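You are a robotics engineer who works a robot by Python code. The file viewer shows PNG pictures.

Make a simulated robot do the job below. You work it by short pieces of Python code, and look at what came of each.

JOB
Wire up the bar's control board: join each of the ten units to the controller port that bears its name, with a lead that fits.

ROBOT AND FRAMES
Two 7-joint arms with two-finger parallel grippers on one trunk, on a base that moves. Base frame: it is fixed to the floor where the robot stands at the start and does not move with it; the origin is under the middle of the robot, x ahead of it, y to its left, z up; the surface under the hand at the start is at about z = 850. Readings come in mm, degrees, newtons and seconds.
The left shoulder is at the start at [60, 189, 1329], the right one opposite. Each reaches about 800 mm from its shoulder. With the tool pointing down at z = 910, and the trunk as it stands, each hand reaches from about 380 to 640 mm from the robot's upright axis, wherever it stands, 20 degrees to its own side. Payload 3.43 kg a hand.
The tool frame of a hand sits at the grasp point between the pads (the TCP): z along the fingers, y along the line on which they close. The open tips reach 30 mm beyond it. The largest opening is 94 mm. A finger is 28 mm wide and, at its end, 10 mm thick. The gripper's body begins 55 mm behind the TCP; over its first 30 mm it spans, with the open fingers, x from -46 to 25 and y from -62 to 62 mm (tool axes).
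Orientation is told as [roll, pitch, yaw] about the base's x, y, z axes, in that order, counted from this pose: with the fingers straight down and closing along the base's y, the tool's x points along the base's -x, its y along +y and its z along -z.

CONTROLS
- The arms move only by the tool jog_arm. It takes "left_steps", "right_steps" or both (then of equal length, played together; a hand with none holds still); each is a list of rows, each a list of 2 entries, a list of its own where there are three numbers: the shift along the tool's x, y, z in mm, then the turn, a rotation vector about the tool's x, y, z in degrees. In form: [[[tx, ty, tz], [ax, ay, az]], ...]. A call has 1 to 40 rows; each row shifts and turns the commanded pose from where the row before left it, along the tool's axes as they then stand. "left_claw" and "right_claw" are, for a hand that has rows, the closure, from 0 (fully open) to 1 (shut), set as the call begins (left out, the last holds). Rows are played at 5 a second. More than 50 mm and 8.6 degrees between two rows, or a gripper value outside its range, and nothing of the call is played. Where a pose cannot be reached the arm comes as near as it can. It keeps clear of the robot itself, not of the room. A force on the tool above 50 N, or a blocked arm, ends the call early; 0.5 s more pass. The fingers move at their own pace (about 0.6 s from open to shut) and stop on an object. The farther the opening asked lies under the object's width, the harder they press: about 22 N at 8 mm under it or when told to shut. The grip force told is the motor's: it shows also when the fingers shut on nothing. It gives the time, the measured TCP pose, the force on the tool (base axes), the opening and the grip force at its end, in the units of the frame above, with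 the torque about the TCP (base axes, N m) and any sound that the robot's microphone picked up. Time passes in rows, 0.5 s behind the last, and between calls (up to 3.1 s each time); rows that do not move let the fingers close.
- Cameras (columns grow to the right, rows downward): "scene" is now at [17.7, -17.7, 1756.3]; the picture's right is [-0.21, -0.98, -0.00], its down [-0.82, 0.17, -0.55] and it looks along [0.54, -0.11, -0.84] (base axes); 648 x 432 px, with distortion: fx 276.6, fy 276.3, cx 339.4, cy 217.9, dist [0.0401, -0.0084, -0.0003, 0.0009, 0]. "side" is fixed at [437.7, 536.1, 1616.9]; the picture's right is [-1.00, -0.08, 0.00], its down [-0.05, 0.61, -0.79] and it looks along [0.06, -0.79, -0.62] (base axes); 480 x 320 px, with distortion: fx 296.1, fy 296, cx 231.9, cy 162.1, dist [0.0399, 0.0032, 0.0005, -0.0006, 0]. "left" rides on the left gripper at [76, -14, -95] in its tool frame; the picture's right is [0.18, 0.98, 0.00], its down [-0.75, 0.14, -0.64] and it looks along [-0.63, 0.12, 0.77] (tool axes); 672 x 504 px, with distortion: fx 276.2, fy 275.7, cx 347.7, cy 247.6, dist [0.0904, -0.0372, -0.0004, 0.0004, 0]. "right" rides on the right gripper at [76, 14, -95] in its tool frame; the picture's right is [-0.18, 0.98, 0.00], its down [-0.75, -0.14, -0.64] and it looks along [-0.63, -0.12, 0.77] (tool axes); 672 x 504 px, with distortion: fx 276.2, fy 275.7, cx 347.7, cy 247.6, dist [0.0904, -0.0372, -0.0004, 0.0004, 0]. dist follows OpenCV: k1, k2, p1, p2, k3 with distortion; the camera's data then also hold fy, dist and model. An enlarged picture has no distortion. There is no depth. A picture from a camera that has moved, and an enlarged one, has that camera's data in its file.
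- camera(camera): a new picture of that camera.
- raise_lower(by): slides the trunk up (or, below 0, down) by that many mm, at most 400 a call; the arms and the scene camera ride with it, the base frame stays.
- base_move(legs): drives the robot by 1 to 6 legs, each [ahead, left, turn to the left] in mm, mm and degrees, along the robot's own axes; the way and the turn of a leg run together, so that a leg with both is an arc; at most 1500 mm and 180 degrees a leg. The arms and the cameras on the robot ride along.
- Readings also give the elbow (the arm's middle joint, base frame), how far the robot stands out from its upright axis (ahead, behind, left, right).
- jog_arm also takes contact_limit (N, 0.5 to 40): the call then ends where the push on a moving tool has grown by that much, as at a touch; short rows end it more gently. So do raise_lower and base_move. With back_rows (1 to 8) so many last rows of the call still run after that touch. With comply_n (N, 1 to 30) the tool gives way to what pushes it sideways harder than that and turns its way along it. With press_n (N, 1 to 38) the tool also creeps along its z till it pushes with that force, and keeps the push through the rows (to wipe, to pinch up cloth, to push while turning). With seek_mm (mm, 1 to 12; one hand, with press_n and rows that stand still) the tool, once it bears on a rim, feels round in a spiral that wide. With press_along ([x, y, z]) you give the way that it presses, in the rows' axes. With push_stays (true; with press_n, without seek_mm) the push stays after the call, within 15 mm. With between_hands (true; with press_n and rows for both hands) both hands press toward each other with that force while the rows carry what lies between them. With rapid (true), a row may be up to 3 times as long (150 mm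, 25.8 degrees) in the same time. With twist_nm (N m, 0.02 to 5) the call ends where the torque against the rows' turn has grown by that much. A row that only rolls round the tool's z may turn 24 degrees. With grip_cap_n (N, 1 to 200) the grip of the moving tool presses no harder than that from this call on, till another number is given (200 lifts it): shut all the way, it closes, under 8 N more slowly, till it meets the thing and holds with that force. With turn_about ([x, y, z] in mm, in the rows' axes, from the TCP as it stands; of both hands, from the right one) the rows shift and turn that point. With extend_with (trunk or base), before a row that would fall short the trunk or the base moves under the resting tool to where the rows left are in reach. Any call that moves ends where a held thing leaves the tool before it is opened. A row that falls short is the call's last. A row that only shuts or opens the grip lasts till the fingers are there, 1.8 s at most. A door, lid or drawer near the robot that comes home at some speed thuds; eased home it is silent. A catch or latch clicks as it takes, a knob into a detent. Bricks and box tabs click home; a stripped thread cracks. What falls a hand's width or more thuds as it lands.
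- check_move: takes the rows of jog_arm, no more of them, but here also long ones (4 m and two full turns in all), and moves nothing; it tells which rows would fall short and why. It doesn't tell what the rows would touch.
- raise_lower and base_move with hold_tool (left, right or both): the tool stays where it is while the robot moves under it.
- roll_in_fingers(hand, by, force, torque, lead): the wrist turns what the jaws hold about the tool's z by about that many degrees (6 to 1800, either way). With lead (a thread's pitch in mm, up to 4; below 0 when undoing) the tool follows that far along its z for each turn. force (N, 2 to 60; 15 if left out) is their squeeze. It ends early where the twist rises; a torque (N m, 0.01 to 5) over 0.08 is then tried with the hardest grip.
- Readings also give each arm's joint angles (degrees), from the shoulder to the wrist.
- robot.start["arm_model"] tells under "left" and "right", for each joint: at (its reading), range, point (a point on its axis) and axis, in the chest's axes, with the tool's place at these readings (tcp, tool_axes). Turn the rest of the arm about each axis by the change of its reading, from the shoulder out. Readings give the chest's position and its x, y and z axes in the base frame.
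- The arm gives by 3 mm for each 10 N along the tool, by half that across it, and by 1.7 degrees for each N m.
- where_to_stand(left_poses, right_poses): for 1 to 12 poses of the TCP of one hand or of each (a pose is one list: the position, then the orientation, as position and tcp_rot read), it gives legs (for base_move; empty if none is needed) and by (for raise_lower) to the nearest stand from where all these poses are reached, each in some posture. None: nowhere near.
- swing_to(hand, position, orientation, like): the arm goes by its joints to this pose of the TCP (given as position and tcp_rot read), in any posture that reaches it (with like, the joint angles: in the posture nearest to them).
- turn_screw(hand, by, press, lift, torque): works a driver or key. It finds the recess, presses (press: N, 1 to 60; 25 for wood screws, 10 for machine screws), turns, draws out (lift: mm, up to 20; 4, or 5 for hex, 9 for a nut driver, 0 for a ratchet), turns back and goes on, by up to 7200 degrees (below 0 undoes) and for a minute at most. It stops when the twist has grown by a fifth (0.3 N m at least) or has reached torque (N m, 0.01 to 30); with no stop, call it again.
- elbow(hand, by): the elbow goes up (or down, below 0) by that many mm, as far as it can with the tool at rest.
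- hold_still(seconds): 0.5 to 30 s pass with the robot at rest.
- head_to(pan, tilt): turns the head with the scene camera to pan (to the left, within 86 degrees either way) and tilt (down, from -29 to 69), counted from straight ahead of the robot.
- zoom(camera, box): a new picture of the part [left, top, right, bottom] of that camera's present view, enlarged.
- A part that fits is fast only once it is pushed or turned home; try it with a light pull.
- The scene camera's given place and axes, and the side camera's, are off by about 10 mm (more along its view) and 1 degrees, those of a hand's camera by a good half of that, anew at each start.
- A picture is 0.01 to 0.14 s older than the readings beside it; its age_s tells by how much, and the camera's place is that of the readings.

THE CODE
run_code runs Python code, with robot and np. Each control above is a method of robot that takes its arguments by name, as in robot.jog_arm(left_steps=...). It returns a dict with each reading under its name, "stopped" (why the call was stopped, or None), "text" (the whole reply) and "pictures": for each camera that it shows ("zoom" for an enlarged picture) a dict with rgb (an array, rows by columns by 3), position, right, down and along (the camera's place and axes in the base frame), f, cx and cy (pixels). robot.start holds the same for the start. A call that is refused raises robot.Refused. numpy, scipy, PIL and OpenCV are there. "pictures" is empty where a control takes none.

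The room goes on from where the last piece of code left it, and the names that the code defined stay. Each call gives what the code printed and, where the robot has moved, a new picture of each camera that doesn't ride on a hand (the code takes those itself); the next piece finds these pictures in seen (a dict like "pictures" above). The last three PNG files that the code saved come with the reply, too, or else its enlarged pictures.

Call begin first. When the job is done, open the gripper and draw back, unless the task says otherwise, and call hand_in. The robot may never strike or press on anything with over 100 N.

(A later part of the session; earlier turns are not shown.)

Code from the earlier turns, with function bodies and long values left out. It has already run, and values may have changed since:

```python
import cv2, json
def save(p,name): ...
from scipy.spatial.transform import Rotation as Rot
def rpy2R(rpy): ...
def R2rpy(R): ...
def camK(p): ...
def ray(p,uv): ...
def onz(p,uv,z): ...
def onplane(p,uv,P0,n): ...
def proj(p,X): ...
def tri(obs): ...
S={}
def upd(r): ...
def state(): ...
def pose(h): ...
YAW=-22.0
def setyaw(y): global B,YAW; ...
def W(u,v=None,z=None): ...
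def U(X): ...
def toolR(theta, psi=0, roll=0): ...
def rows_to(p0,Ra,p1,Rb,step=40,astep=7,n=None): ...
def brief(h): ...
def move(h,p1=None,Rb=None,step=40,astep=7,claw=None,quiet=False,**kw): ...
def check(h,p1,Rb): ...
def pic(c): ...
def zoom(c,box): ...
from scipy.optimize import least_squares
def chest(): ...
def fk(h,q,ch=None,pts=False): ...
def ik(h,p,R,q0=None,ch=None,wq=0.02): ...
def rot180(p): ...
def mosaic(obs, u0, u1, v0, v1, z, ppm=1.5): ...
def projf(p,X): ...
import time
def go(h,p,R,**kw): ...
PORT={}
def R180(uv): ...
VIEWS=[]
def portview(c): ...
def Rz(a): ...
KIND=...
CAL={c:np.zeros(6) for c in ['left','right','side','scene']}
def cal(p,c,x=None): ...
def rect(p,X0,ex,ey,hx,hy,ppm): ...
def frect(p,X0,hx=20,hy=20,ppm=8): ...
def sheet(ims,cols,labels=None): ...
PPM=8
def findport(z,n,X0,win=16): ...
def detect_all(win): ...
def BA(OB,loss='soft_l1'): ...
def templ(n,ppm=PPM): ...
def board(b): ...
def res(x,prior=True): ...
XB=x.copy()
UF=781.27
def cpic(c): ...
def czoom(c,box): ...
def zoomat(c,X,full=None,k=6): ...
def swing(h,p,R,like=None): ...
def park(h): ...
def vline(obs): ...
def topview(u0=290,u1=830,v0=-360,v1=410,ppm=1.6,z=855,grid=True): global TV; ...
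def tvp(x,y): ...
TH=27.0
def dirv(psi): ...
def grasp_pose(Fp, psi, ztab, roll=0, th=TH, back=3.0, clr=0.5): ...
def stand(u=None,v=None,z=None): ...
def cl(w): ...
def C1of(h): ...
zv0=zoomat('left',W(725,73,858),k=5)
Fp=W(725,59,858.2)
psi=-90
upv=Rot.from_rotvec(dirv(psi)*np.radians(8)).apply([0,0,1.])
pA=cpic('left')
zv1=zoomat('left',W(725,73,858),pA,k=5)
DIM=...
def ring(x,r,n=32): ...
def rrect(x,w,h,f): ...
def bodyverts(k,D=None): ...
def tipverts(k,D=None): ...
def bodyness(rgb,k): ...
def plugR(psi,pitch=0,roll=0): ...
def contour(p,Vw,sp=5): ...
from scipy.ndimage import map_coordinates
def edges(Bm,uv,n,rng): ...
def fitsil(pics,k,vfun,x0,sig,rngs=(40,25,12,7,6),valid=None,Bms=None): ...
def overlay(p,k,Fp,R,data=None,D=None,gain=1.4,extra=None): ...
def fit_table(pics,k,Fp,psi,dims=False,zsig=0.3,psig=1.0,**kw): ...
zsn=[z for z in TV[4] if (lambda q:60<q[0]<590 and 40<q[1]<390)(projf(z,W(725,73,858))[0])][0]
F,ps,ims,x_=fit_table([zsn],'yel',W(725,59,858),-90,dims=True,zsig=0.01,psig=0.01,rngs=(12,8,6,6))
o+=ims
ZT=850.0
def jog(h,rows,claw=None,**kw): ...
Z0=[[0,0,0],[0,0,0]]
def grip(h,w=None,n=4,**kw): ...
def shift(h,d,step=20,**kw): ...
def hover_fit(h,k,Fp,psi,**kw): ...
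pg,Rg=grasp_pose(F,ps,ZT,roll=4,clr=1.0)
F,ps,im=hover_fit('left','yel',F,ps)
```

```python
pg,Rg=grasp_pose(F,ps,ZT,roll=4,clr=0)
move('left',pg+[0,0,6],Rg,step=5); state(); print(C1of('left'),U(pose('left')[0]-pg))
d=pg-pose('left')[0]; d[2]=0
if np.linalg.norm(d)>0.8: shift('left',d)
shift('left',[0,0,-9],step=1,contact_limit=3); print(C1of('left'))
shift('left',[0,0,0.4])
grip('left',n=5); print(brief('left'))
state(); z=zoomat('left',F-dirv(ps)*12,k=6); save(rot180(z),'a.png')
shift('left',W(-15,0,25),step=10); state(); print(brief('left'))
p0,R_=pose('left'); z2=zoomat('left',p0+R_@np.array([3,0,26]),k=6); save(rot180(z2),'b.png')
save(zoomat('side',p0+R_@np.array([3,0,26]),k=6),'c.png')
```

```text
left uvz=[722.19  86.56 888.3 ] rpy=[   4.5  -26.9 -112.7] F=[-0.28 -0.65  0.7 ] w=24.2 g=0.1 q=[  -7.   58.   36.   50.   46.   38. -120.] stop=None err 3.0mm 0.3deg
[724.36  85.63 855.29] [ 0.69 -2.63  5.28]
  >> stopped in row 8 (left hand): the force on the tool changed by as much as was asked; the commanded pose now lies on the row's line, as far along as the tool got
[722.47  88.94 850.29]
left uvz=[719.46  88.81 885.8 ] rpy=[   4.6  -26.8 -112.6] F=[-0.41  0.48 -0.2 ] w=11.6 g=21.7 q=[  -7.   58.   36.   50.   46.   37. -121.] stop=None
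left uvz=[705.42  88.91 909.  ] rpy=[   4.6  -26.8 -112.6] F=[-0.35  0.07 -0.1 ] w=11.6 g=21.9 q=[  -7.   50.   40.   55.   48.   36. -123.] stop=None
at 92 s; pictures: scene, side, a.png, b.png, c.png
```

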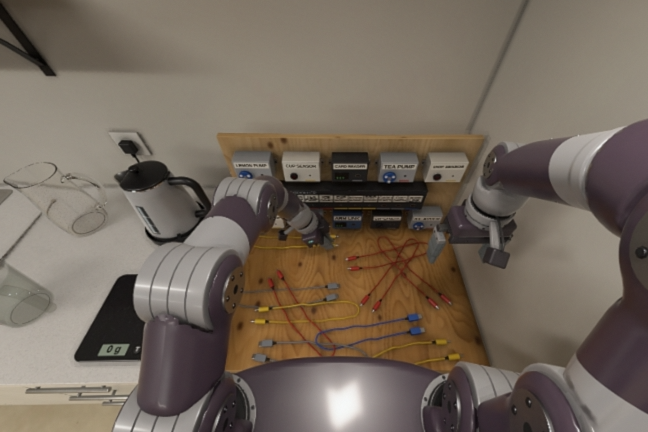

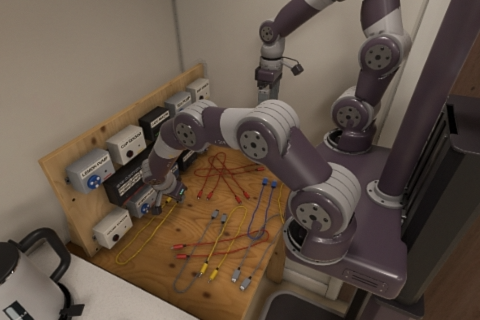

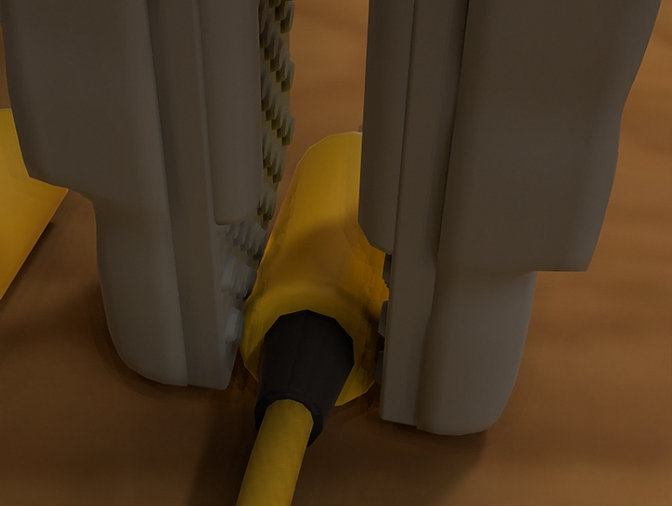

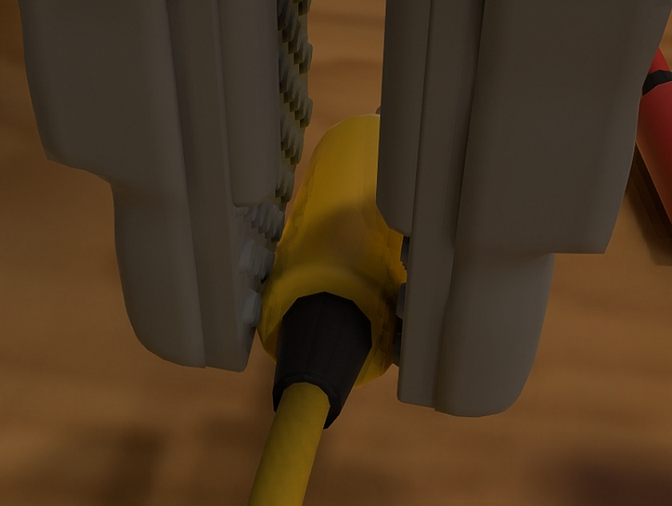

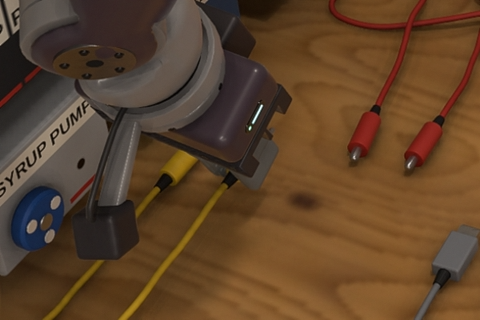

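```python
HOLD={}
def holdR(pitch,yaw=0,roll=0):
    # plug axes in the tool frame, for a plug that was level under a tool tilted by TH
    return toolR(TH).T@plugR(yaw,pitch,roll)
def nominal_hold(k,back=3.0,clr=0.5):
    hz=DIM[k]['r'] if 'r' in DIM[k] else DIM[k]['h']/2
    Fp=W(0,0,ZT+hz); p,R=grasp_pose(Fp,0,ZT,back=back,clr=clr); return R.T@(Fp-p)
def fit_hold(h,k,t0=None,pitch0=0,z=None,show='a.png',rngs=(25,14,8,6,6)):
    if z is None: state()
    p0,R_=pose(h); t0=nominal_hold(k) if t0 is None else t0
    if z is None: z=zoomat(h,p0+R_@(t0+holdR(0)@[-16,0,0]),k=6)
    wd=S[h+'_width']/2
    def valid(p,X,uv):
        o=R_.T@(p['position']-p0); Xt=(X-p0)@R_; ok=np.ones(len(X),bool)
        for s_ in np.linspace(0.6,0.985,50):
            Q=o+(Xt-o)*s_; ok&=~((abs(Q[:,1])>wd-0.25)&(abs(Q[:,0])<15)&(Q[:,2]<30.5))
        return ok
    def dec(x): return x[:3],holdR(x[3],x[4],x[5])
    def vf(x): t,Rh=dec(x); return (bodyverts(k)@Rh.T+t)@R_.T+p0
    x,info=fitsil([z],k,vf,[t0[0],0,t0[2],pitch0,0,0],[1.5,0.25,1.5,3,0.7,0.7 if 'w' in DIM[k] else 0.01],rngs=rngs,valid=valid)
    t,Rh=dec(x); HOLD[h]=dict(k=k,t=t,R=Rh,x=x)
    dd=holdR(0).T@(t-nominal_hold(k))
    print('hold',x,'vs nominal (axial,lat,up)',dd,{a:b for a,b in info.items() if a!='data'})
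    im=overlay(z,k,p0+R_@t,R_@Rh,info['data'][0],gain=1.8)
    if show: save(im,show)
    return im
fit_hold('left','yel')
def plug_pose(h,Fp,psi=0,pitch=0,roll=0):
    H=HOLD[h]; R=plugR(psi,pitch,roll)@H['R'].T; return Fp-R@H['t'],R
def plug_now(h):
    p,R=pose(h);H=HOLD[h]; return p+R@H['t'],R@H['R']
go('left',*plug_pose('left',W(680,110,905),-60),step=20)
go('left',*plug_pose('left',W(690,200,910),-10),step=20)
print(check('left',*plug_pose('left',PORT['uSTRAW']+W(-45,0,0)))['text'])
```

```text
hold [-14.67  -0.56  38.56   0.33   0.03  -0.  ] vs nominal (axial,lat,up) [ 1.49 -0.56 -0.5 ] {'n': 52, 'tot': 145, 'inl': 38, 'med': 0.6185900930541632}
left uvz=[664.52 137.94 934.5 ] rpy=[ -0.2 -26.6 -81.8] F=[ 0.74 -1.32 -0.5 ] w=11.6 g=22.3 q=[  -3.   30.   55.   70.   67.   24. -119.] stop=None err 2.2mm 0.2deg
left uvz=[661.48 206.5  936.1 ] rpy=[ -0.1 -26.7 -31.9] F=[ 0.41  0.06 -0.3 ] w=11.6 g=22.3 q=[  -3.   12.   80.   63.  100.    4. -107.] stop=None err 2.3mm 0.2deg
every row is in reach
at 96 s; pictures: scene, side, a.png
```

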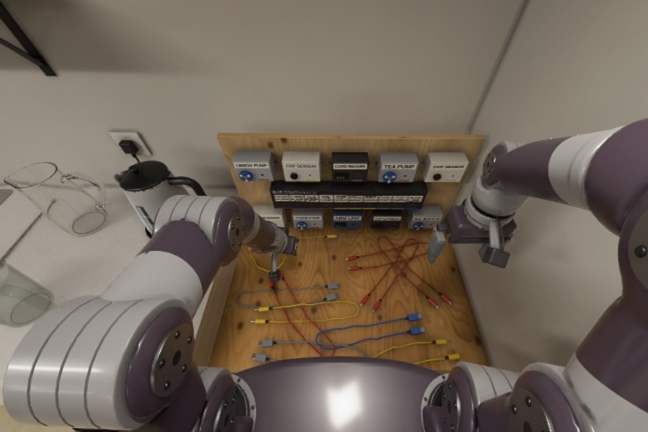

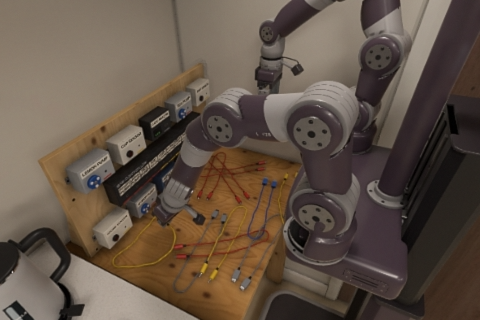

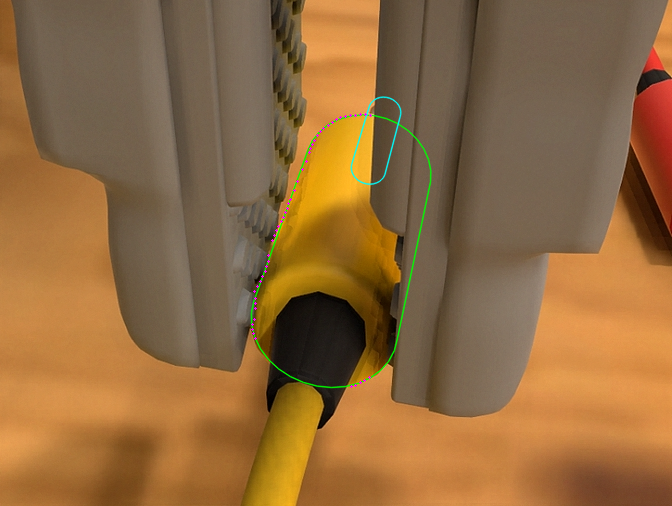

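```python
HOLD['left']['t']=HOLD['left']['t']+holdR(0)@np.array([-0.7,0,0.3])
go('left',*plug_pose('left',PORT['uSTRAW']+W(-45,-7,0)),step=20)
state(); pA=cpic('left'); save(rot180(pA),'a.png')
F,Rp=plug_now('left'); print(U(F-PORT['uSTRAW']))
z=zoomat('left',PORT['uSTRAW'],pA,k=4); save(overlay(z,'yel',F,Rp,extra=PORT['uSTRAW']),'b.png')
z=zoomat('side',F); save(overlay(z,'yel',F,Rp,extra=PORT['uSTRAW']),'c.png')
```

```text
left uvz=[707.06 251.19 924.7 ] rpy=[ -0.1 -26.7 -21.9] F=[0.28 0.11 0.4 ] w=11.6 g=22.3 q=[   2.   27.   63.   63.  100.    1. -102.] stop=None err 4.4mm 0.2deg
[-44.38 -11.4   -0.05]
at 99 s; pictures: scene, side, a.png, b.png, c.png
```

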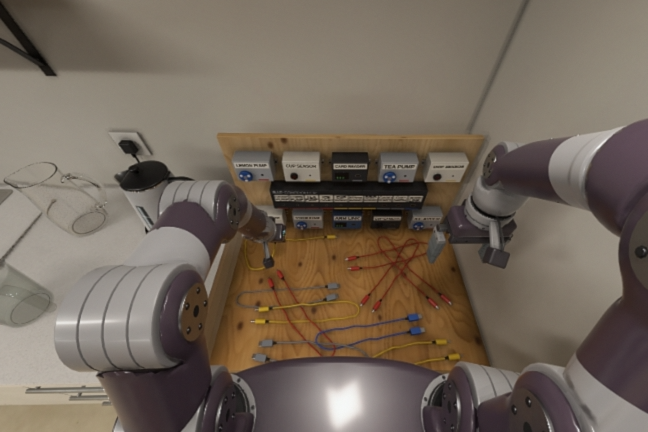

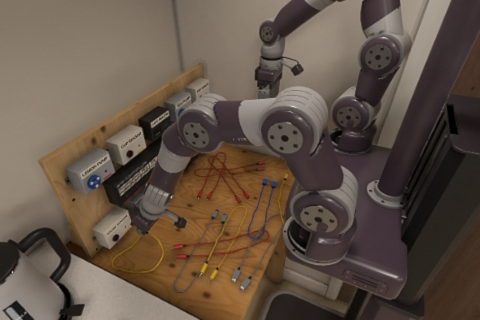

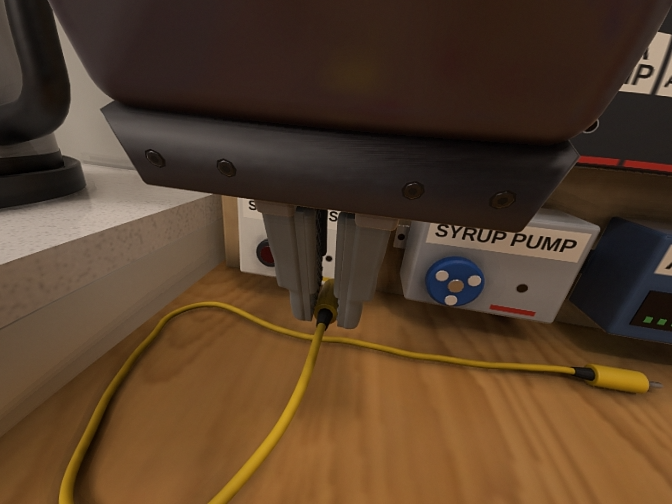

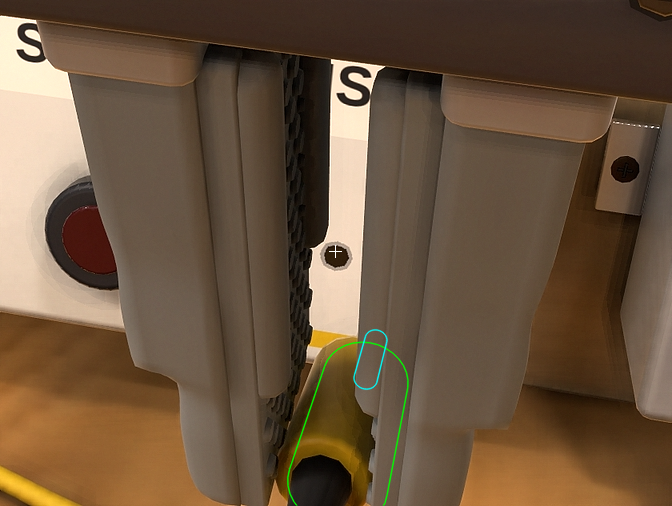

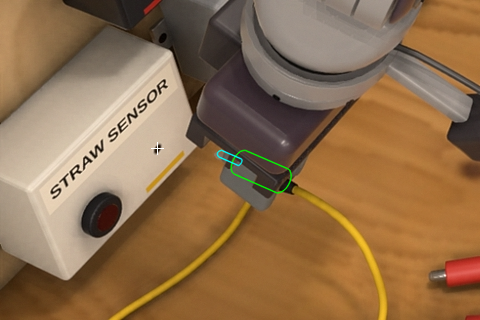

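```python
def mount(h,raw):
    p0,R_=pose(h); K,d,Rc,o=camK(raw); return R_.T@(o-p0),R_.T@Rc
np.set_printoptions(precision=3)
for i in range(2):
    state()
    for h in ('left','right'):
        t,Rm=mount(h,pic(h)); print(h,t,Rm.T.ravel(),S[h+'_position'],S[h+'_tcp_rot'])
t,Rm=mount('left',pA['raw']); print(t,Rm.T.ravel())
old=dict(HOLD['left'])
fit_hold('left','yel')
```

```text
left [ 75.929 -12.127 -94.247] [ 0.183  0.983 -0.001 -0.754  0.14  -0.642 -0.631  0.119  0.767] [749.9, -28.9, 924.8] [-0.1, -26.7, -21.9]
right [ 77.218  14.567 -95.075] [-0.184  0.983  0.    -0.754 -0.141 -0.642 -0.631 -0.118  0.767] [392.3, -358.1, 1188.5] [0.1, 0.0, -20.9]
left [ 75.896 -12.22  -94.23 ] [ 0.183  0.983 -0.001 -0.754  0.14  -0.642 -0.631  0.119  0.767] [749.9, -28.9, 924.8] [-0.1, -26.7, -21.9]
right [ 77.218  14.567 -95.075] [-0.184  0.983  0.    -0.754 -0.141 -0.642 -0.631 -0.118  0.767] [392.3, -358.1, 1188.5] [0.1, 0.0, -20.9]
[ 75.896 -12.22  -94.23 ] [ 0.183  0.983 -0.001 -0.754  0.14  -0.642 -0.631  0.119  0.767]
hold [-14.188   0.014  36.968  -0.138  -0.008   0.   ] vs nominal (axial,lat,up) [0.33  0.014 0.709] {'n': 3, 'tot': 147, 'inl': 3, 'med': 0.503903604849611}
at 101 s; pictures: scene, side, a.png
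```

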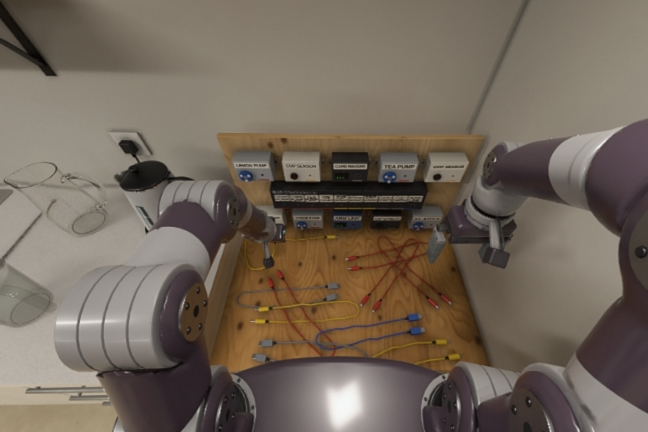

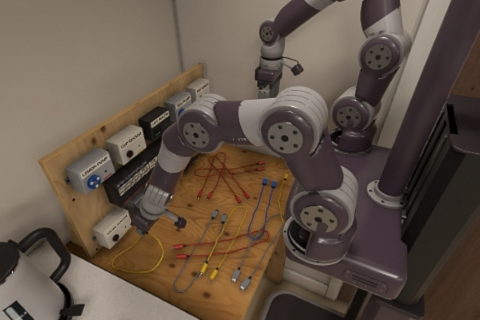

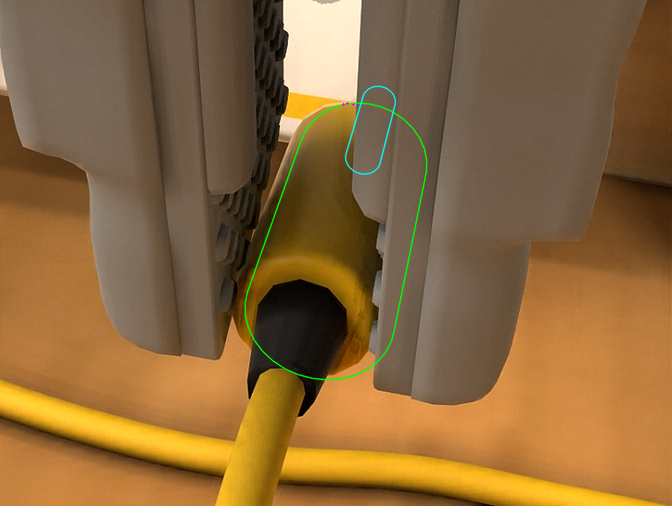

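```python
def orth(M): u,s,vt=np.linalg.svd(M); return u@vt
MR={'left':orth(np.array([[0.1835,0.983,0],[-0.754,0.1407,-0.642],[-0.631,0.118,0.767]]).T),'right':orth(np.array([[-0.1835,0.983,0],[-0.754,-0.1407,-0.642],[-0.631,-0.118,0.767]]).T)}
MT={'left':np.array([76,-14,-95.]),'right':np.array([76,14,-95.])}
def tool(p):
    h=p['cam']; K,d,Rc,o=camK(p); x=CAL[h]
    Rr=Rc@Rot.from_rotvec(np.radians(x[:3])).as_matrix().T; o=o-Rr@x[3:6]
    R=Rr@MR[h].T; return o-R@MT[h],R
def sync(h):
    p=cpic(h); a,R=tool(p); S[h+'_position']=a.tolist(); S[h+'_tcp_rot']=R2rpy(R).tolist(); return p
def fit_hold(h,k,t0=None,pitch0=0,z=None,show='a.png',rngs=(25,14,8,6,6),sig=(2,0.4,0.4,2.5,0.7)):
    t0=nominal_hold(k) if t0 is None else t0
    if z is None:
        full=sync(h); p0,R_=pose(h); z=zoomat(h,p0+R_@(nominal_hold(k)+holdR(0)@[-16,0,0]),full,k=6)
    p0,R_=tool(z); wd=S[h+'_width']/2; H0=holdR(0)
    def valid(p,X,uv):
        o=R_.T@(p['position']-p0); Xt=(X-p0)@R_; ok=np.ones(len(X),bool)
        for s_ in np.linspace(0.6,0.985,50):
            Q=o+(Xt-o)*s_; ok&=~((abs(Q[:,1]-YM[h])>wd-0.25)&(abs(Q[:,0])<15)&(Q[:,2]<30.5))
        return ok
    def dec(x): return t0*[1,0,1]+H0@x[:3],holdR(x[3],x[4],x[5])
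    def vf(x): t,Rh=dec(x); return (bodyverts(k)@Rh.T+t)@R_.T+p0
    x,info=fitsil([z],k,vf,[0,YM[h],0,pitch0,0,0],list(sig)+[0.7 if 'w' in DIM[k] else 0.01],rngs=rngs,valid=valid)
    t,Rh=dec(x); HOLD[h]=dict(k=k,t=t,R=Rh,x=x,z=z)
    print('hold vs nominal (axial,lat,up)',H0.T@(t-nominal_hold(k)),'pitch,yaw,roll',x[3:],{a:b for a,b in info.items() if a!='data'})
    im=overlay(z,k,p0+R_@t,R_@Rh,info['data'][0],gain=1.8)
    if show: save(im,show)
    return im
YM={'left':0.,'right':0.}
fit_hold('left','yel',z=z2)
def templ(n,ppm=PPM):
    k=KIND[n[1:]]; hx,hy={'red':(4.625,5.),'yel':(3.5,4.),'gry':(8,4.5),'blu':(8,6.25)}[k]
    ss=4; xs=(np.arange((int(2*hx*ppm)+1)*ss)-(ss-1)/2)/ppm/ss-hx; ys=(np.arange((int(2*hy*ppm)+1)*ss)-(ss-1)/2)/ppm/ss-hy
    X,Y=np.meshgrid(xs,ys)
    d={'red':np.hypot(X,Y)-3.3,'yel':np.hypot(X,Y)-2.25,'gry':np.maximum(abs(X)-6.5,abs(Y)-2.8),'blu':np.maximum(abs(X)-6.4,abs(Y)-4.5)}[k]
    bg=(1.0 if k=='yel' else 0.75) if (n[0]=='u' and k in('red','yel')) else (0.35 if n=='uARM' else 0.15)
    T=np.where(d<0,0.08,np.where(d<0.7,0.75,bg)).astype(np.float32)
    T=cv2.resize(T,None,fx=1/ss,fy=1/ss,interpolation=cv2.INTER_AREA)
    return cv2.GaussianBlur(T,(0,0),1.2)
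DONE=set()
def recam(p,x):
    K,d,Rc,o=camK(p); R=Rot.from_rotvec(np.radians(x[:3])).as_matrix()@Rc; q=dict(p); q['position']=o+x[3:6]; q['right'],q['down'],q['along']=R.T; return q
def locate(h,target,maxn=4,verbose=True):
    full=cpic(h); p0,R_=tool(full); obs=[];Zs={}
    cand=[]
    for n,X in PORT.items():
        if n in DONE: continue
        uv=projf(full,X)[0]; d=R_.T@(X-full['position'])
        if not(15<uv[0]<657 and 15<uv[1]<490) or d@np.array([-0.63,0,0.77])<0.45*np.linalg.norm(d): continue
        if np.degrees(np.arctan2(-d[0],d[2]))>51 and abs(d[1])<0.85*np.hypot(d[0],d[2]): continue
        cand.append((abs(np.linalg.norm(X-PORT[target])-100) if n!=target else -1,n))
    for _,n in sorted(cand):
        if len(obs)>=maxn: break
        z=zoomat(h,PORT[n],full); X,s=findport(z,n,PORT[n],4); Zs[n]=z
        if X is not None and s>0.78: obs.append((n,z,projf(z,X)[0],s))
    def f(x): return np.r_[np.concatenate([(projf(recam(z,x),PORT[n])[0]-uv)/(0.6 if n==target else 1.2) for n,z,uv,s in obs]+[np.zeros(0)]),x/np.array([.12,.12,.12,.7,.7,.7])]
    s=least_squares(f,np.zeros(6),loss='soft_l1'); x=s.x
    q=recam(full,x); a,R=tool(q); S[h+'_position']=a.tolist(); S[h+'_tcp_rot']=R2rpy(R).tolist()
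    global LOC; LOC=dict(x=x,Z={n:recam(z,x) for n,z in Zs.items()},full=q,seen=[o[0] for o in obs])
    if verbose:
        msg=f"loc {[(o[0],round(float(o[3]),2)) for o in obs]} corr {U(x[:3])} {U(x[3:])} res {np.abs(s.fun[:-6]).max() if obs else 0:.1f}"
        if h in HOLD:
            F,Rp=plug_now(h); D=DIM[HOLD[h]['k']]; e=Rot.from_matrix(B.T@Rp).as_euler('ZYX',degrees=True)
            msg+=f"\n   tip-port {U(F+Rp[:,0]*D['Lt']-PORT[target])} yaw,pitch,roll {e*[1,-1,1]}"
        print(msg)
    return obs
locate('left','uSTRAW')
F,Rp=plug_now('left'); save(overlay(LOC['Z']['uSTRAW'],'yel',F,Rp,extra=PORT['uSTRAW']),'b.png')
```

```text
hold vs nominal (axial,lat,up) [ 2.117 -0.539  0.044] pitch,yaw,roll [ 0.2    0.063 -0.   ] {'n': 47, 'tot': 145, 'inl': 37, 'med': 0.5888554930341984}
loc [('uSTRAW', 0.92), ('uSYRUP', 0.99)] corr [-0.043 -0.041  0.01 ] [-0.507  0.252  1.159] res 0.3
   tip-port [-29.48   -9.286   0.842] yaw,pitch,roll [-0.085 -0.079 -0.075]
at 101 s; pictures: a.png, b.png
```

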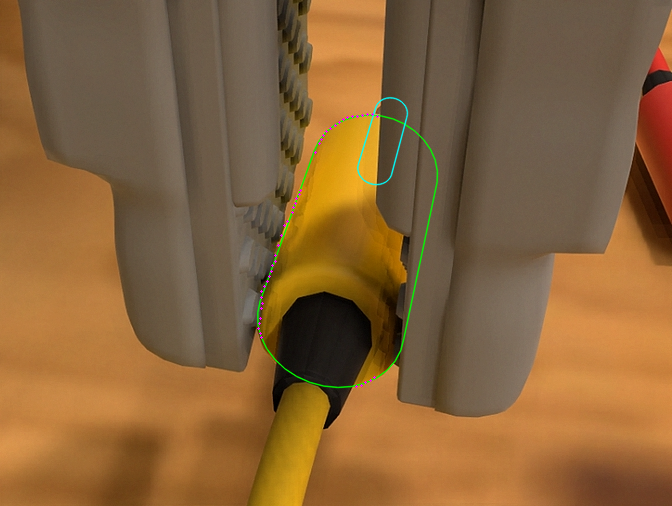

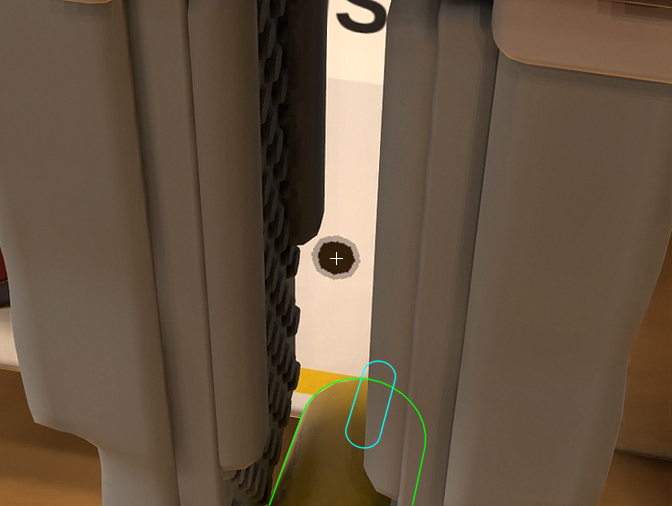

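```python
np.set_printoptions(precision=2)
def aim(h,n,gap,dv=0,dz=0,step=8,psi=0,pitch=0):
    D=DIM[HOLD[h]['k']]; Rp=plugR(psi,pitch)
    p,R=plug_pose(h,PORT[n]+W(-gap,dv,dz)-Rp[:,0]*D['Lt'],psi,pitch); p0,Ra=pose(h)
    return jog(h,rows_to(p0,Ra,p,R,step,3)+[Z0])
aim('left','uSTRAW',20,dv=-9); locate('left','uSTRAW')
aim('left','uSTRAW',6); locate('left','uSTRAW')
F,Rp=plug_now('left'); save(overlay(zoomat('side',F),'yel',F,Rp,extra=PORT['uSTRAW']),'c.png')
save(rot180(cpic('left')),'a.png')
```

```text
loc [('uSTRAW', 0.99), ('uSYRUP', 0.99)] corr [ 0.03 -0.02  0.01] [-0.85  1.15  0.69] res 0.2
   tip-port [-20.37  -8.07   0.86] yaw,pitch,roll [ 0.43  0.2  -0.  ]
loc [('uSYRUP', 0.99)] corr [ 0.   -0.01  0.02] [0.13 0.12 0.07] res 0.0
   tip-port [-5.54  0.44 -2.26] yaw,pitch,roll [-0.09  0.18 -0.11]
at 104 s; pictures: scene, side, c.png, a.png
```

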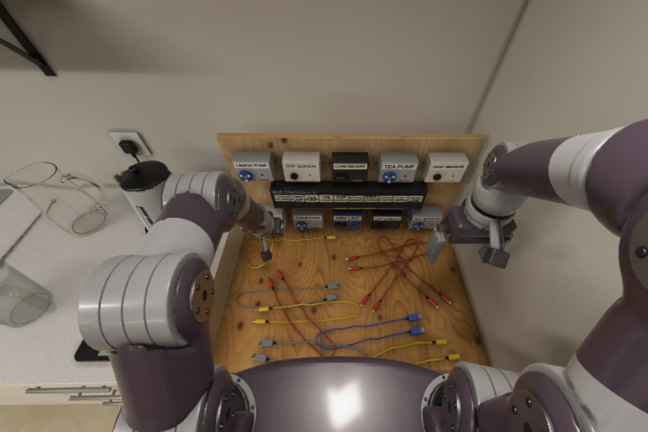

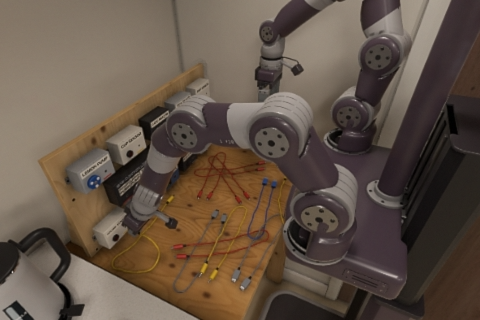

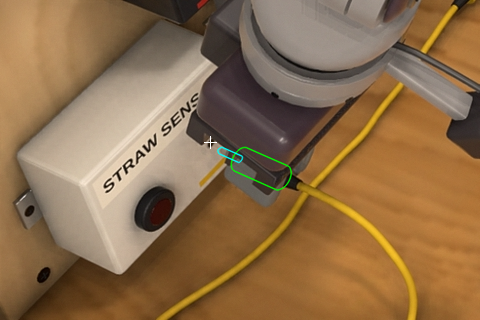

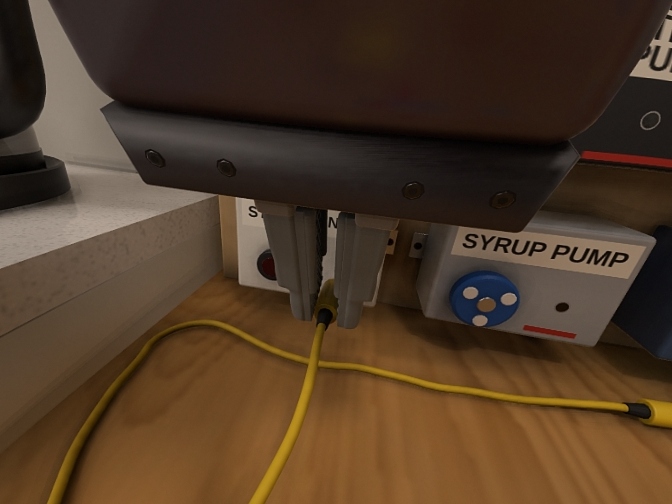

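```python
t0=time.time()
FP=5.0; FH=4.0   # px/mm, half size of patch
REF=[]
for i,V in enumerate(VIEWS):
    if V['cam'] not in('left','right'): continue
    seen_=set()
    for n,z in V['Z'].items():
        if id(z) in seen_: continue
        seen_.add(id(z)); REF.append((i,recam(cal(z,V['cam']),XB[36+6*i:42+6*i])))
def inview(z,X,m=4):
    H,Wd=z['rgb'].shape[:2]; ok=np.ones(len(X),bool)
    for a in(-1,1):
        for b in(-1,1):
            uv=projf(z,X+W(0,a*m,b*m)); ok&=(uv[:,0]>1)&(uv[:,0]<Wd-2)&(uv[:,1]>1)&(uv[:,1]<H-2)
    return ok
def gray(im): return cv2.GaussianBlur(im.astype(np.float32).mean(2),(0,0),0.9)
def match(z,X,T,win):
    im=gray(frect(z,X,FH+win,FH+win,FP)); m=cv2.matchTemplate(im,T,cv2.TM_CCOEFF_NORMED); m[~np.isfinite(m)]=0
    j,i=np.unravel_index(np.argmax(m),m.shape); s=m[j,i]
    if not(0<i<m.shape[1]-1 and 0<j<m.shape[0]-1): return None,0
    di=0.5*(m[j,i-1]-m[j,i+1])/(m[j,i-1]-2*s+m[j,i+1]-1e-9); dj=0.5*(m[j-1,i]-m[j+1,i])/(m[j-1,i]-2*s+m[j+1,i]-1e-9)
    return np.array([(i+di)/FP-win,(j+dj)/FP-win]),s
cand=[]
for ri,(i,z) in enumerate(REF):
    c=onplane(z,(336,252),W(UF,0,0),W(1,0,0)); dvec=c-z['position']; dist=np.linalg.norm(dvec); cosv=dvec@W(1,0,0)/dist
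    if cosv<0.6 or dist>430 or dist<0: continue
    hx,hy=min(80,round(dist*0.24/cosv)),min(70,round(dist*0.19/cosv))
    g=gray(frect(z,c,hx,hy,FP)); pts=cv2.goodFeaturesToTrack(g,80,0.01,5*FP,blockSize=9)
    if pts is None: continue
    X=np.array([c+W(0,-(x/FP-hx),-(y/FP-hy)) for x,y in pts[:,0]]); X=X[inview(z,X,FH+0.3)]
    cand+=[(dist/cosv*(1.0 if z['cam']=='left' else 1.3),ri,Xi) for Xi in X]
for n,X in PORT.items():
    for ri,(i,z) in enumerate(REF):
        if KIND[n[1:]] in('red','yel') and inview(z,X[None],5)[0]: cand.append((np.linalg.norm(X-z['position'])*0.3,ri,X))
cand.sort(key=lambda c:c[0]); FX=[];FT=[]
for q,ri,X in cand:
    if FX and np.linalg.norm(np.array(FX)-X,axis=1).min()<5.0: continue
    i,z=REF[ri]; T=gray(frect(z,X,FH,FH,FP))
    if T.std()<3: continue
    d0=(X-z['position']);d0/=np.linalg.norm(d0); good=0;bad=0;offs=[]
    for j,z2 in REF:
        if j==i: continue
        d1=X-z2['position'];d1/=np.linalg.norm(d1)
        if d0@d1>np.cos(np.radians(10)) or d1@z2['along']<0.3 or not inview(z2,X[None],FH+1.5)[0]: continue
        o,s=match(z2,X,T,1.4)
        if o is not None and s>0.85:
            if np.linalg.norm(o)<0.22: good+=1
            else: bad+=1
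    if good>=1 and good>=2*bad: FX.append(X);FT.append(T)
FX=np.array(FX); print(len(cand),len(FX),time.time()-t0)
im=np.zeros((700,1400,3),np.uint8)
for X,T in zip(FX,FT):
    u=U(X); x=int((360-u[1])*2);y=int((1180-u[2])*2); t=cv2.resize(T,(16,16),interpolation=cv2.INTER_AREA)
    if 8<=x<1392 and 8<=y<692: im[y-8:y+8,x-8:x+8]=np.clip(t*1.5,0,255)[...,None]
save(im,'a.png')
```

```text
4224 274 83.69560122489929
at 104 s; pictures: a.png
```

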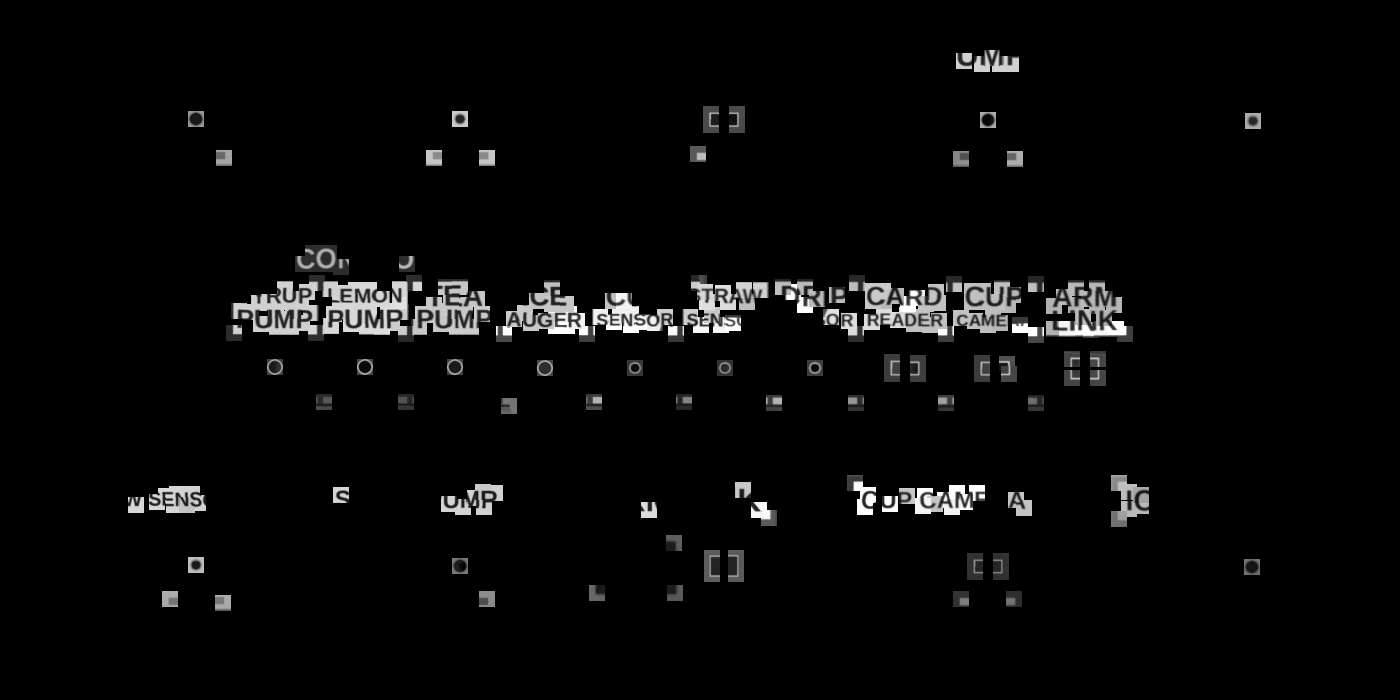

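```python
t0=time.time()
CX=np.array([c[2] for c in cand]); VIS=np.zeros((len(REF),len(CX)),bool)
for j,(i,z) in enumerate(REF):
    d=CX-z['position']; d/=np.linalg.norm(d,axis=1)[:,None]; VIS[j]=inview(z,CX,FH+1.0)&(d@z['along']>0.3)
FX=[];FT=[];FD=[]
for ci_,(q,ri,X) in enumerate(cand):
    if FX and np.linalg.norm(np.array(FX)-X,axis=1).min()<4.5: continue
    i,z=REF[ri]; T=gray(frect(z,X,FH,FH,FP))
    if T.std()<3: continue
    d0=U(X-z['position']); s0_=d0[1:]/d0[0]; A_=[];b_=[]; used=set()
    for j in np.where(VIS[:,ci_])[0]:
        jj,z2=REF[j]
        if jj==i or jj in used: continue
        d1=U(X-z2['position']); s1=d1[1:]/d1[0]
        if np.linalg.norm(s1-s0_)<0.15: continue
        o,s=match(z2,X,T,2.0)
        if o is not None and s>0.8: A_.append(s0_-s1); b_.append(-o); used.add(jj)
    if not A_: continue
    A_=np.array(A_);b_=np.array(b_); t=(A_*b_).sum()/(A_*A_).sum(); e=np.linalg.norm(b_-A_*t,axis=1)
    if np.median(e)<0.13 and -1.6<t<0.5 and (A_*A_).sum()>0.06:
        Xn=X+W(d0/d0[0]*t); FX.append(Xn); FT.append(gray(frect(z,Xn,FH,FH,FP))); FD.append(t)
FX=np.array(FX); FD=np.array(FD); print(len(FX),time.time()-t0,np.percentile(FD,[5,25,50,75,95]))
im=np.zeros((700,1400,3),np.uint8)
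for X,T in zip(FX,FT):
    u=U(X); x=int((360-u[1])*2);y=int((1180-u[2])*2); t=cv2.resize(T,(16,16),interpolation=cv2.INTER_AREA)
    if 8<=x<1392 and 8<=y<692: im[y-8:y+8,x-8:x+8]=np.clip(t*1.5,0,255)[...,None]
save(im,'a.png')
def gripmask(h,X,full):
    p0,R_=tool(full); o=R_.T@(full['position']-p0); Xt=(X-p0)@R_; ok=np.ones(len(X),bool); wd=S[h+'_width']/2
    for s_ in np.linspace(0.1,1,90):
        Q=o+(Xt-o)*s_; ay=abs(Q[:,1])
        ok&=~((ay>wd)&(ay<wd+np.where(Q[:,2]>16,8,13))&(abs(Q[:,0])<15)&(Q[:,2]<30.5)&(Q[:,2]>-60))
        ok&=~((ay<50)&(Q[:,0]<21)&(Q[:,0]>-46)&(Q[:,2]<-53)&(Q[:,2]>-200))
    return ok
def locate(h,target=None,verbose=True,maxt=5,win=3.5):
    full=cpic(h); uv=projf(full,FX); d=FX-full['position']; dn=np.linalg.norm(d,axis=1)
    vis=(uv[:,0]>8)&(uv[:,0]<664)&(uv[:,1]>8)&(uv[:,1]<496)&((d@full['along'])/dn>0.5)&(dn<420)&gripmask(h,FX,full)
    obs=[];left=vis.copy()
    wgt=1/dn if target is None else 1/(40+np.linalg.norm(FX-PORT[target],axis=1))
    for it in range(maxt):
        best=None
        for x in range(0,449,32):
            for y in range(0,337,24):
                m=left&(uv[:,0]>x+8)&(uv[:,0]<x+216)&(uv[:,1]>y+8)&(uv[:,1]<y+160); sc_=np.sort(wgt[m])[::-1][:14].sum()+1e-4*m.sum()
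                if m.any() and(best is None or sc_>best[0]): best=(sc_,x,y,m)
        if best is None: break
        _,x,y,m=best; z=czoom(h,[x,y,x+224,y+168]); left&=~m
        for i in np.where(m)[0]:
            o,s=match(z,FX[i],FT[i],win)
            if o is not None and s>0.86: obs.append((i,ray(z,projf(z,FX[i]+W(0,-o[0],-o[1]))[0])[1]))
    x=np.zeros(6); nin=0; rms=0; sd_=None
    if obs:
        P=FX[[o[0] for o in obs]]; Vd=np.array([o[1] for o in obs]); o0=full['position']
        def e_(x):
            v=Rot.from_rotvec(np.radians(x[:3])).apply(Vd); return np.cross(P-o0-x[3:],v)
        sg=np.array([.12,.12,.12,.7,.7,.7]); keep=np.ones(len(P),bool)
        for sc_ in (1.0,0.3,0.12):
            s=least_squares(lambda x:np.r_[(lambda e:np.sign(e)*np.sqrt(np.log1p((e/sc_)**2)))(e_(x).ravel()),x/sg],x+1e-6); x=s.x
        e=np.linalg.norm(e_(x),axis=1); keep=e<0.3; nin=keep.sum(); rms=np.sqrt((e[keep]**2).mean()) if nin else 0
        if target is not None:
            C=np.linalg.inv(s.jac.T@s.jac); r_=PORT[target]-o0; J=np.c_[np.radians(np.stack([np.cross(a,r_) for a in np.eye(3)],1)),np.eye(3)]; J=B.T@J; sd_=np.sqrt(np.diag(J@C@J.T))
    q=recam(full,x); a,R=tool(q); S[h+'_position']=a.tolist(); S[h+'_tcp_rot']=R2rpy(R).tolist()
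    global LOC; LOC=dict(x=x,full=q,n=nin,sd=sd_)
    msg=f"loc {nin}/{len(obs)}/{vis.sum()} rms {rms:.2f} corr {U(x[:3])} {U(x[3:])} sd {sd_}"; err=None
    if h in HOLD and target:
        F,Rp=plug_now(h); D=DIM[HOLD[h]['k']]; e=Rot.from_matrix(B.T@Rp).as_euler('ZYX',degrees=True)*[1,-1,1]
        err=U(F+Rp[:,0]*D['Lt']-PORT[target]); msg+=f" | tip-port {err} ypr {e}"; LOC['ang']=e
    if verbose: print(msg)
    return err
t0=time.time(); locate('left','uSTRAW'); print(time.time()-t0)
```

```text
422 7.629852056503296 [-0.01  0.32  0.37  0.41  0.46]
loc 29/29/32 rms 0.08 corr [ 0.01 -0.02 -0.03] [-0.05  0.53  0.3 ] sd [0.26 0.09 0.1 ] | tip-port [-5.76  0.67 -1.75] ypr [-0.14  0.21 -0.11]
3.722900390625
at 104 s; pictures: a.png
```

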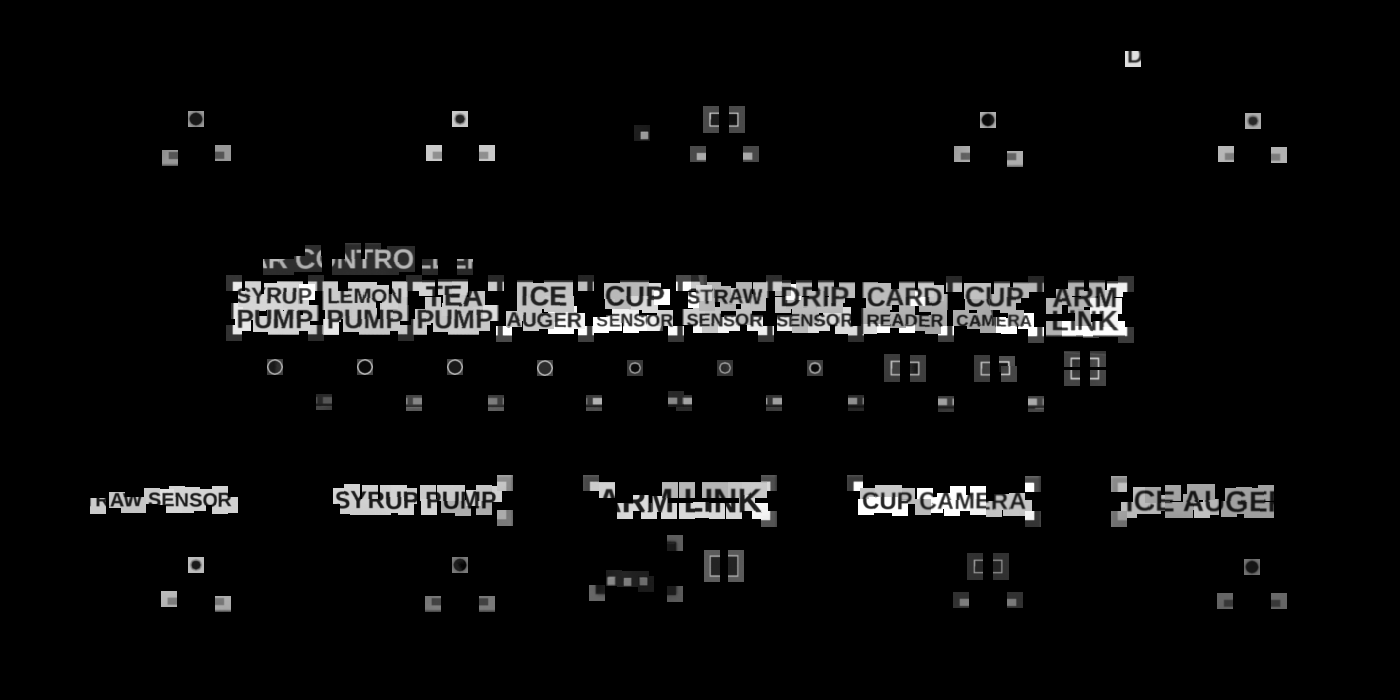

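```python
def align(h,n,gap=3.5,tol=0.25,it=6,dv=0,dz=0):
    err=locate(h,n)
    for i in range(it):
        d=np.array([-gap,dv,dz])-err
        if np.hypot(d[1],d[2])<tol and abs(d[0])<1.2 and np.abs(LOC['ang'][:2]).max()<0.8: return err
        if LOC['n']<3: print('few features'); return None
        if np.abs(LOC['ang']).max()>0.6: aim(h,n,gap,dv,dz,step=4)
        else:
            if abs(d[0])<0.8: d[0]=0
            p0,R=pose(h); m=int(np.ceil(np.linalg.norm(d)/4)); jog(h,[[(R.T@W(d)/m).tolist(),[0,0,0]]]*m+[Z0])
        err=locate(h,n)
    return err
align('left','uSTRAW')
```

```text
loc 29/29/32 rms 0.08 corr [ 0.01 -0.02 -0.03] [-0.05  0.53  0.3 ] sd [0.26 0.09 0.1 ] | tip-port [-5.76  0.68 -1.75] ypr [-0.14  0.21 -0.11]
loc 29/29/35 rms 0.08 corr [ 0.01 -0.03 -0.05] [-0.44 -0.51 -0.45] sd [0.26 0.09 0.11] | tip-port [-3.81 -0.37  0.27] ypr [-0.11  0.16 -0.1 ]
loc 29/29/34 rms 0.08 corr [ 0.01 -0.01 -0.03] [-0.02  0.35 -0.42] sd [0.26 0.09 0.11] | tip-port [-3.62  0.7   0.42] ypr [-0.15  0.17 -0.09]
loc 29/29/35 rms 0.08 corr [-0.06 -0.07 -0.01] [-0.65  0.75  0.26] sd [0.26 0.09 0.11] | tip-port [-2.61  0.57 -0.96] ypr [-0.17  0.1  -0.09]
loc 29/29/35 rms 0.08 corr [ 0.06 -0.1  -0.04] [-0.32 -0.07  0.12] sd [0.26 0.09 0.11] | tip-port [-4.13 -0.49  1.27] ypr [-0.16  0.17 -0.11]
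loc 29/29/33 rms 0.08 corr [ 0.01 -0.01 -0.05] [-0.53 -0.09 -0.52] sd [0.26 0.09 0.11] | tip-port [-4.16  0.44 -0.14] ypr [-0.2   0.14 -0.1 ]
loc 29/29/35 rms 0.08 corr [ 0.01 -0.04  0.  ] [-0.12  0.7  -0.43] sd [0.26 0.09 0.11] | tip-port [-4.36 -0.38 -0.12] ypr [-0.13  0.12 -0.08]
at 108 s; pictures: scene, side, 529_zoom.png, 530_zoom.png, 531_zoom.png
```

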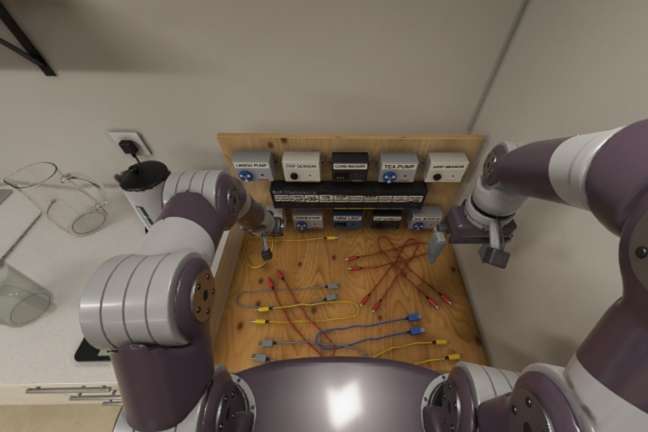

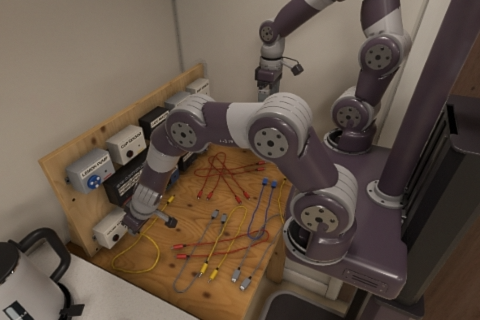

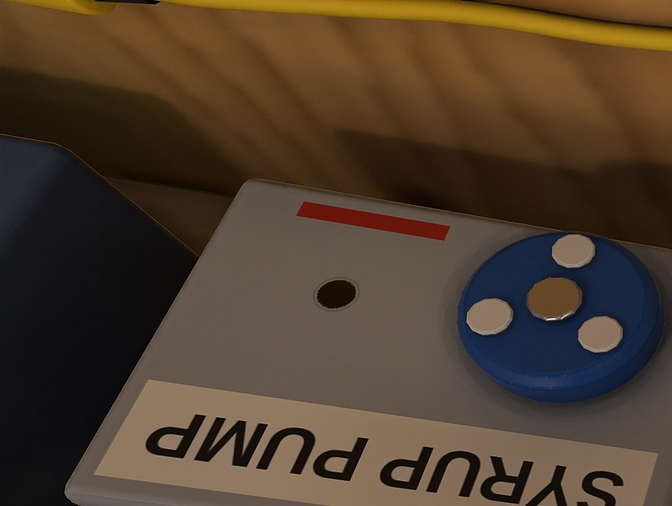

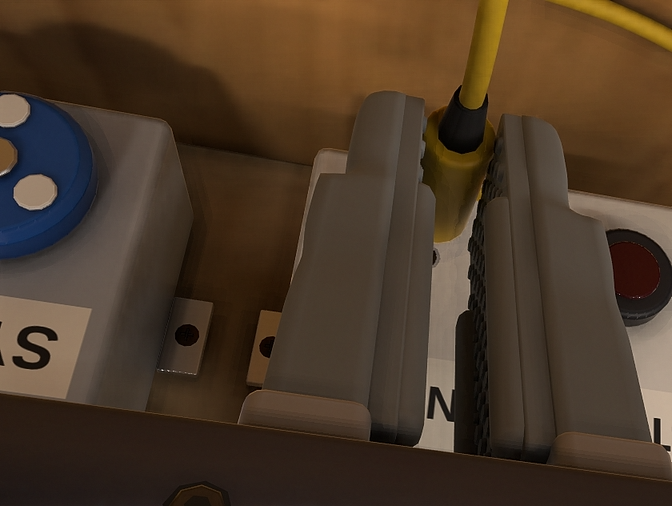

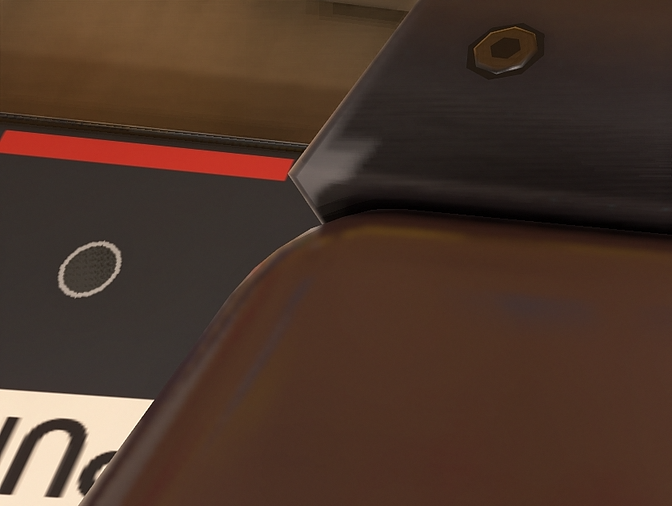

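```python
def status(h): print('   F',U(S[h+'_force']),'T',U(S[h+'_torque']),'w',S[h+'_width'],'stop',bool(S['stopped']))
shift('left',W(10,0,0),step=1,contact_limit=4); status('left')
locate('left','uSTRAW')
save(rot180(zoomat('left',plug_now('left')[0],k=4)),'a.png')
```

```text
F [-3.38 -0.17  1.1 ] T [0.03 0.03 0.01] w 11.6 stop False
loc 27/28/34 rms 0.07 corr [-0.07 -0.04 -0.04] [-0.47  0.11  1.  ] sd [0.3  0.12 0.12] | tip-port [ 4.81  0.17 -0.58] ypr [-0.11  0.09 -0.11]
at 111 s; pictures: scene, side, a.png
```

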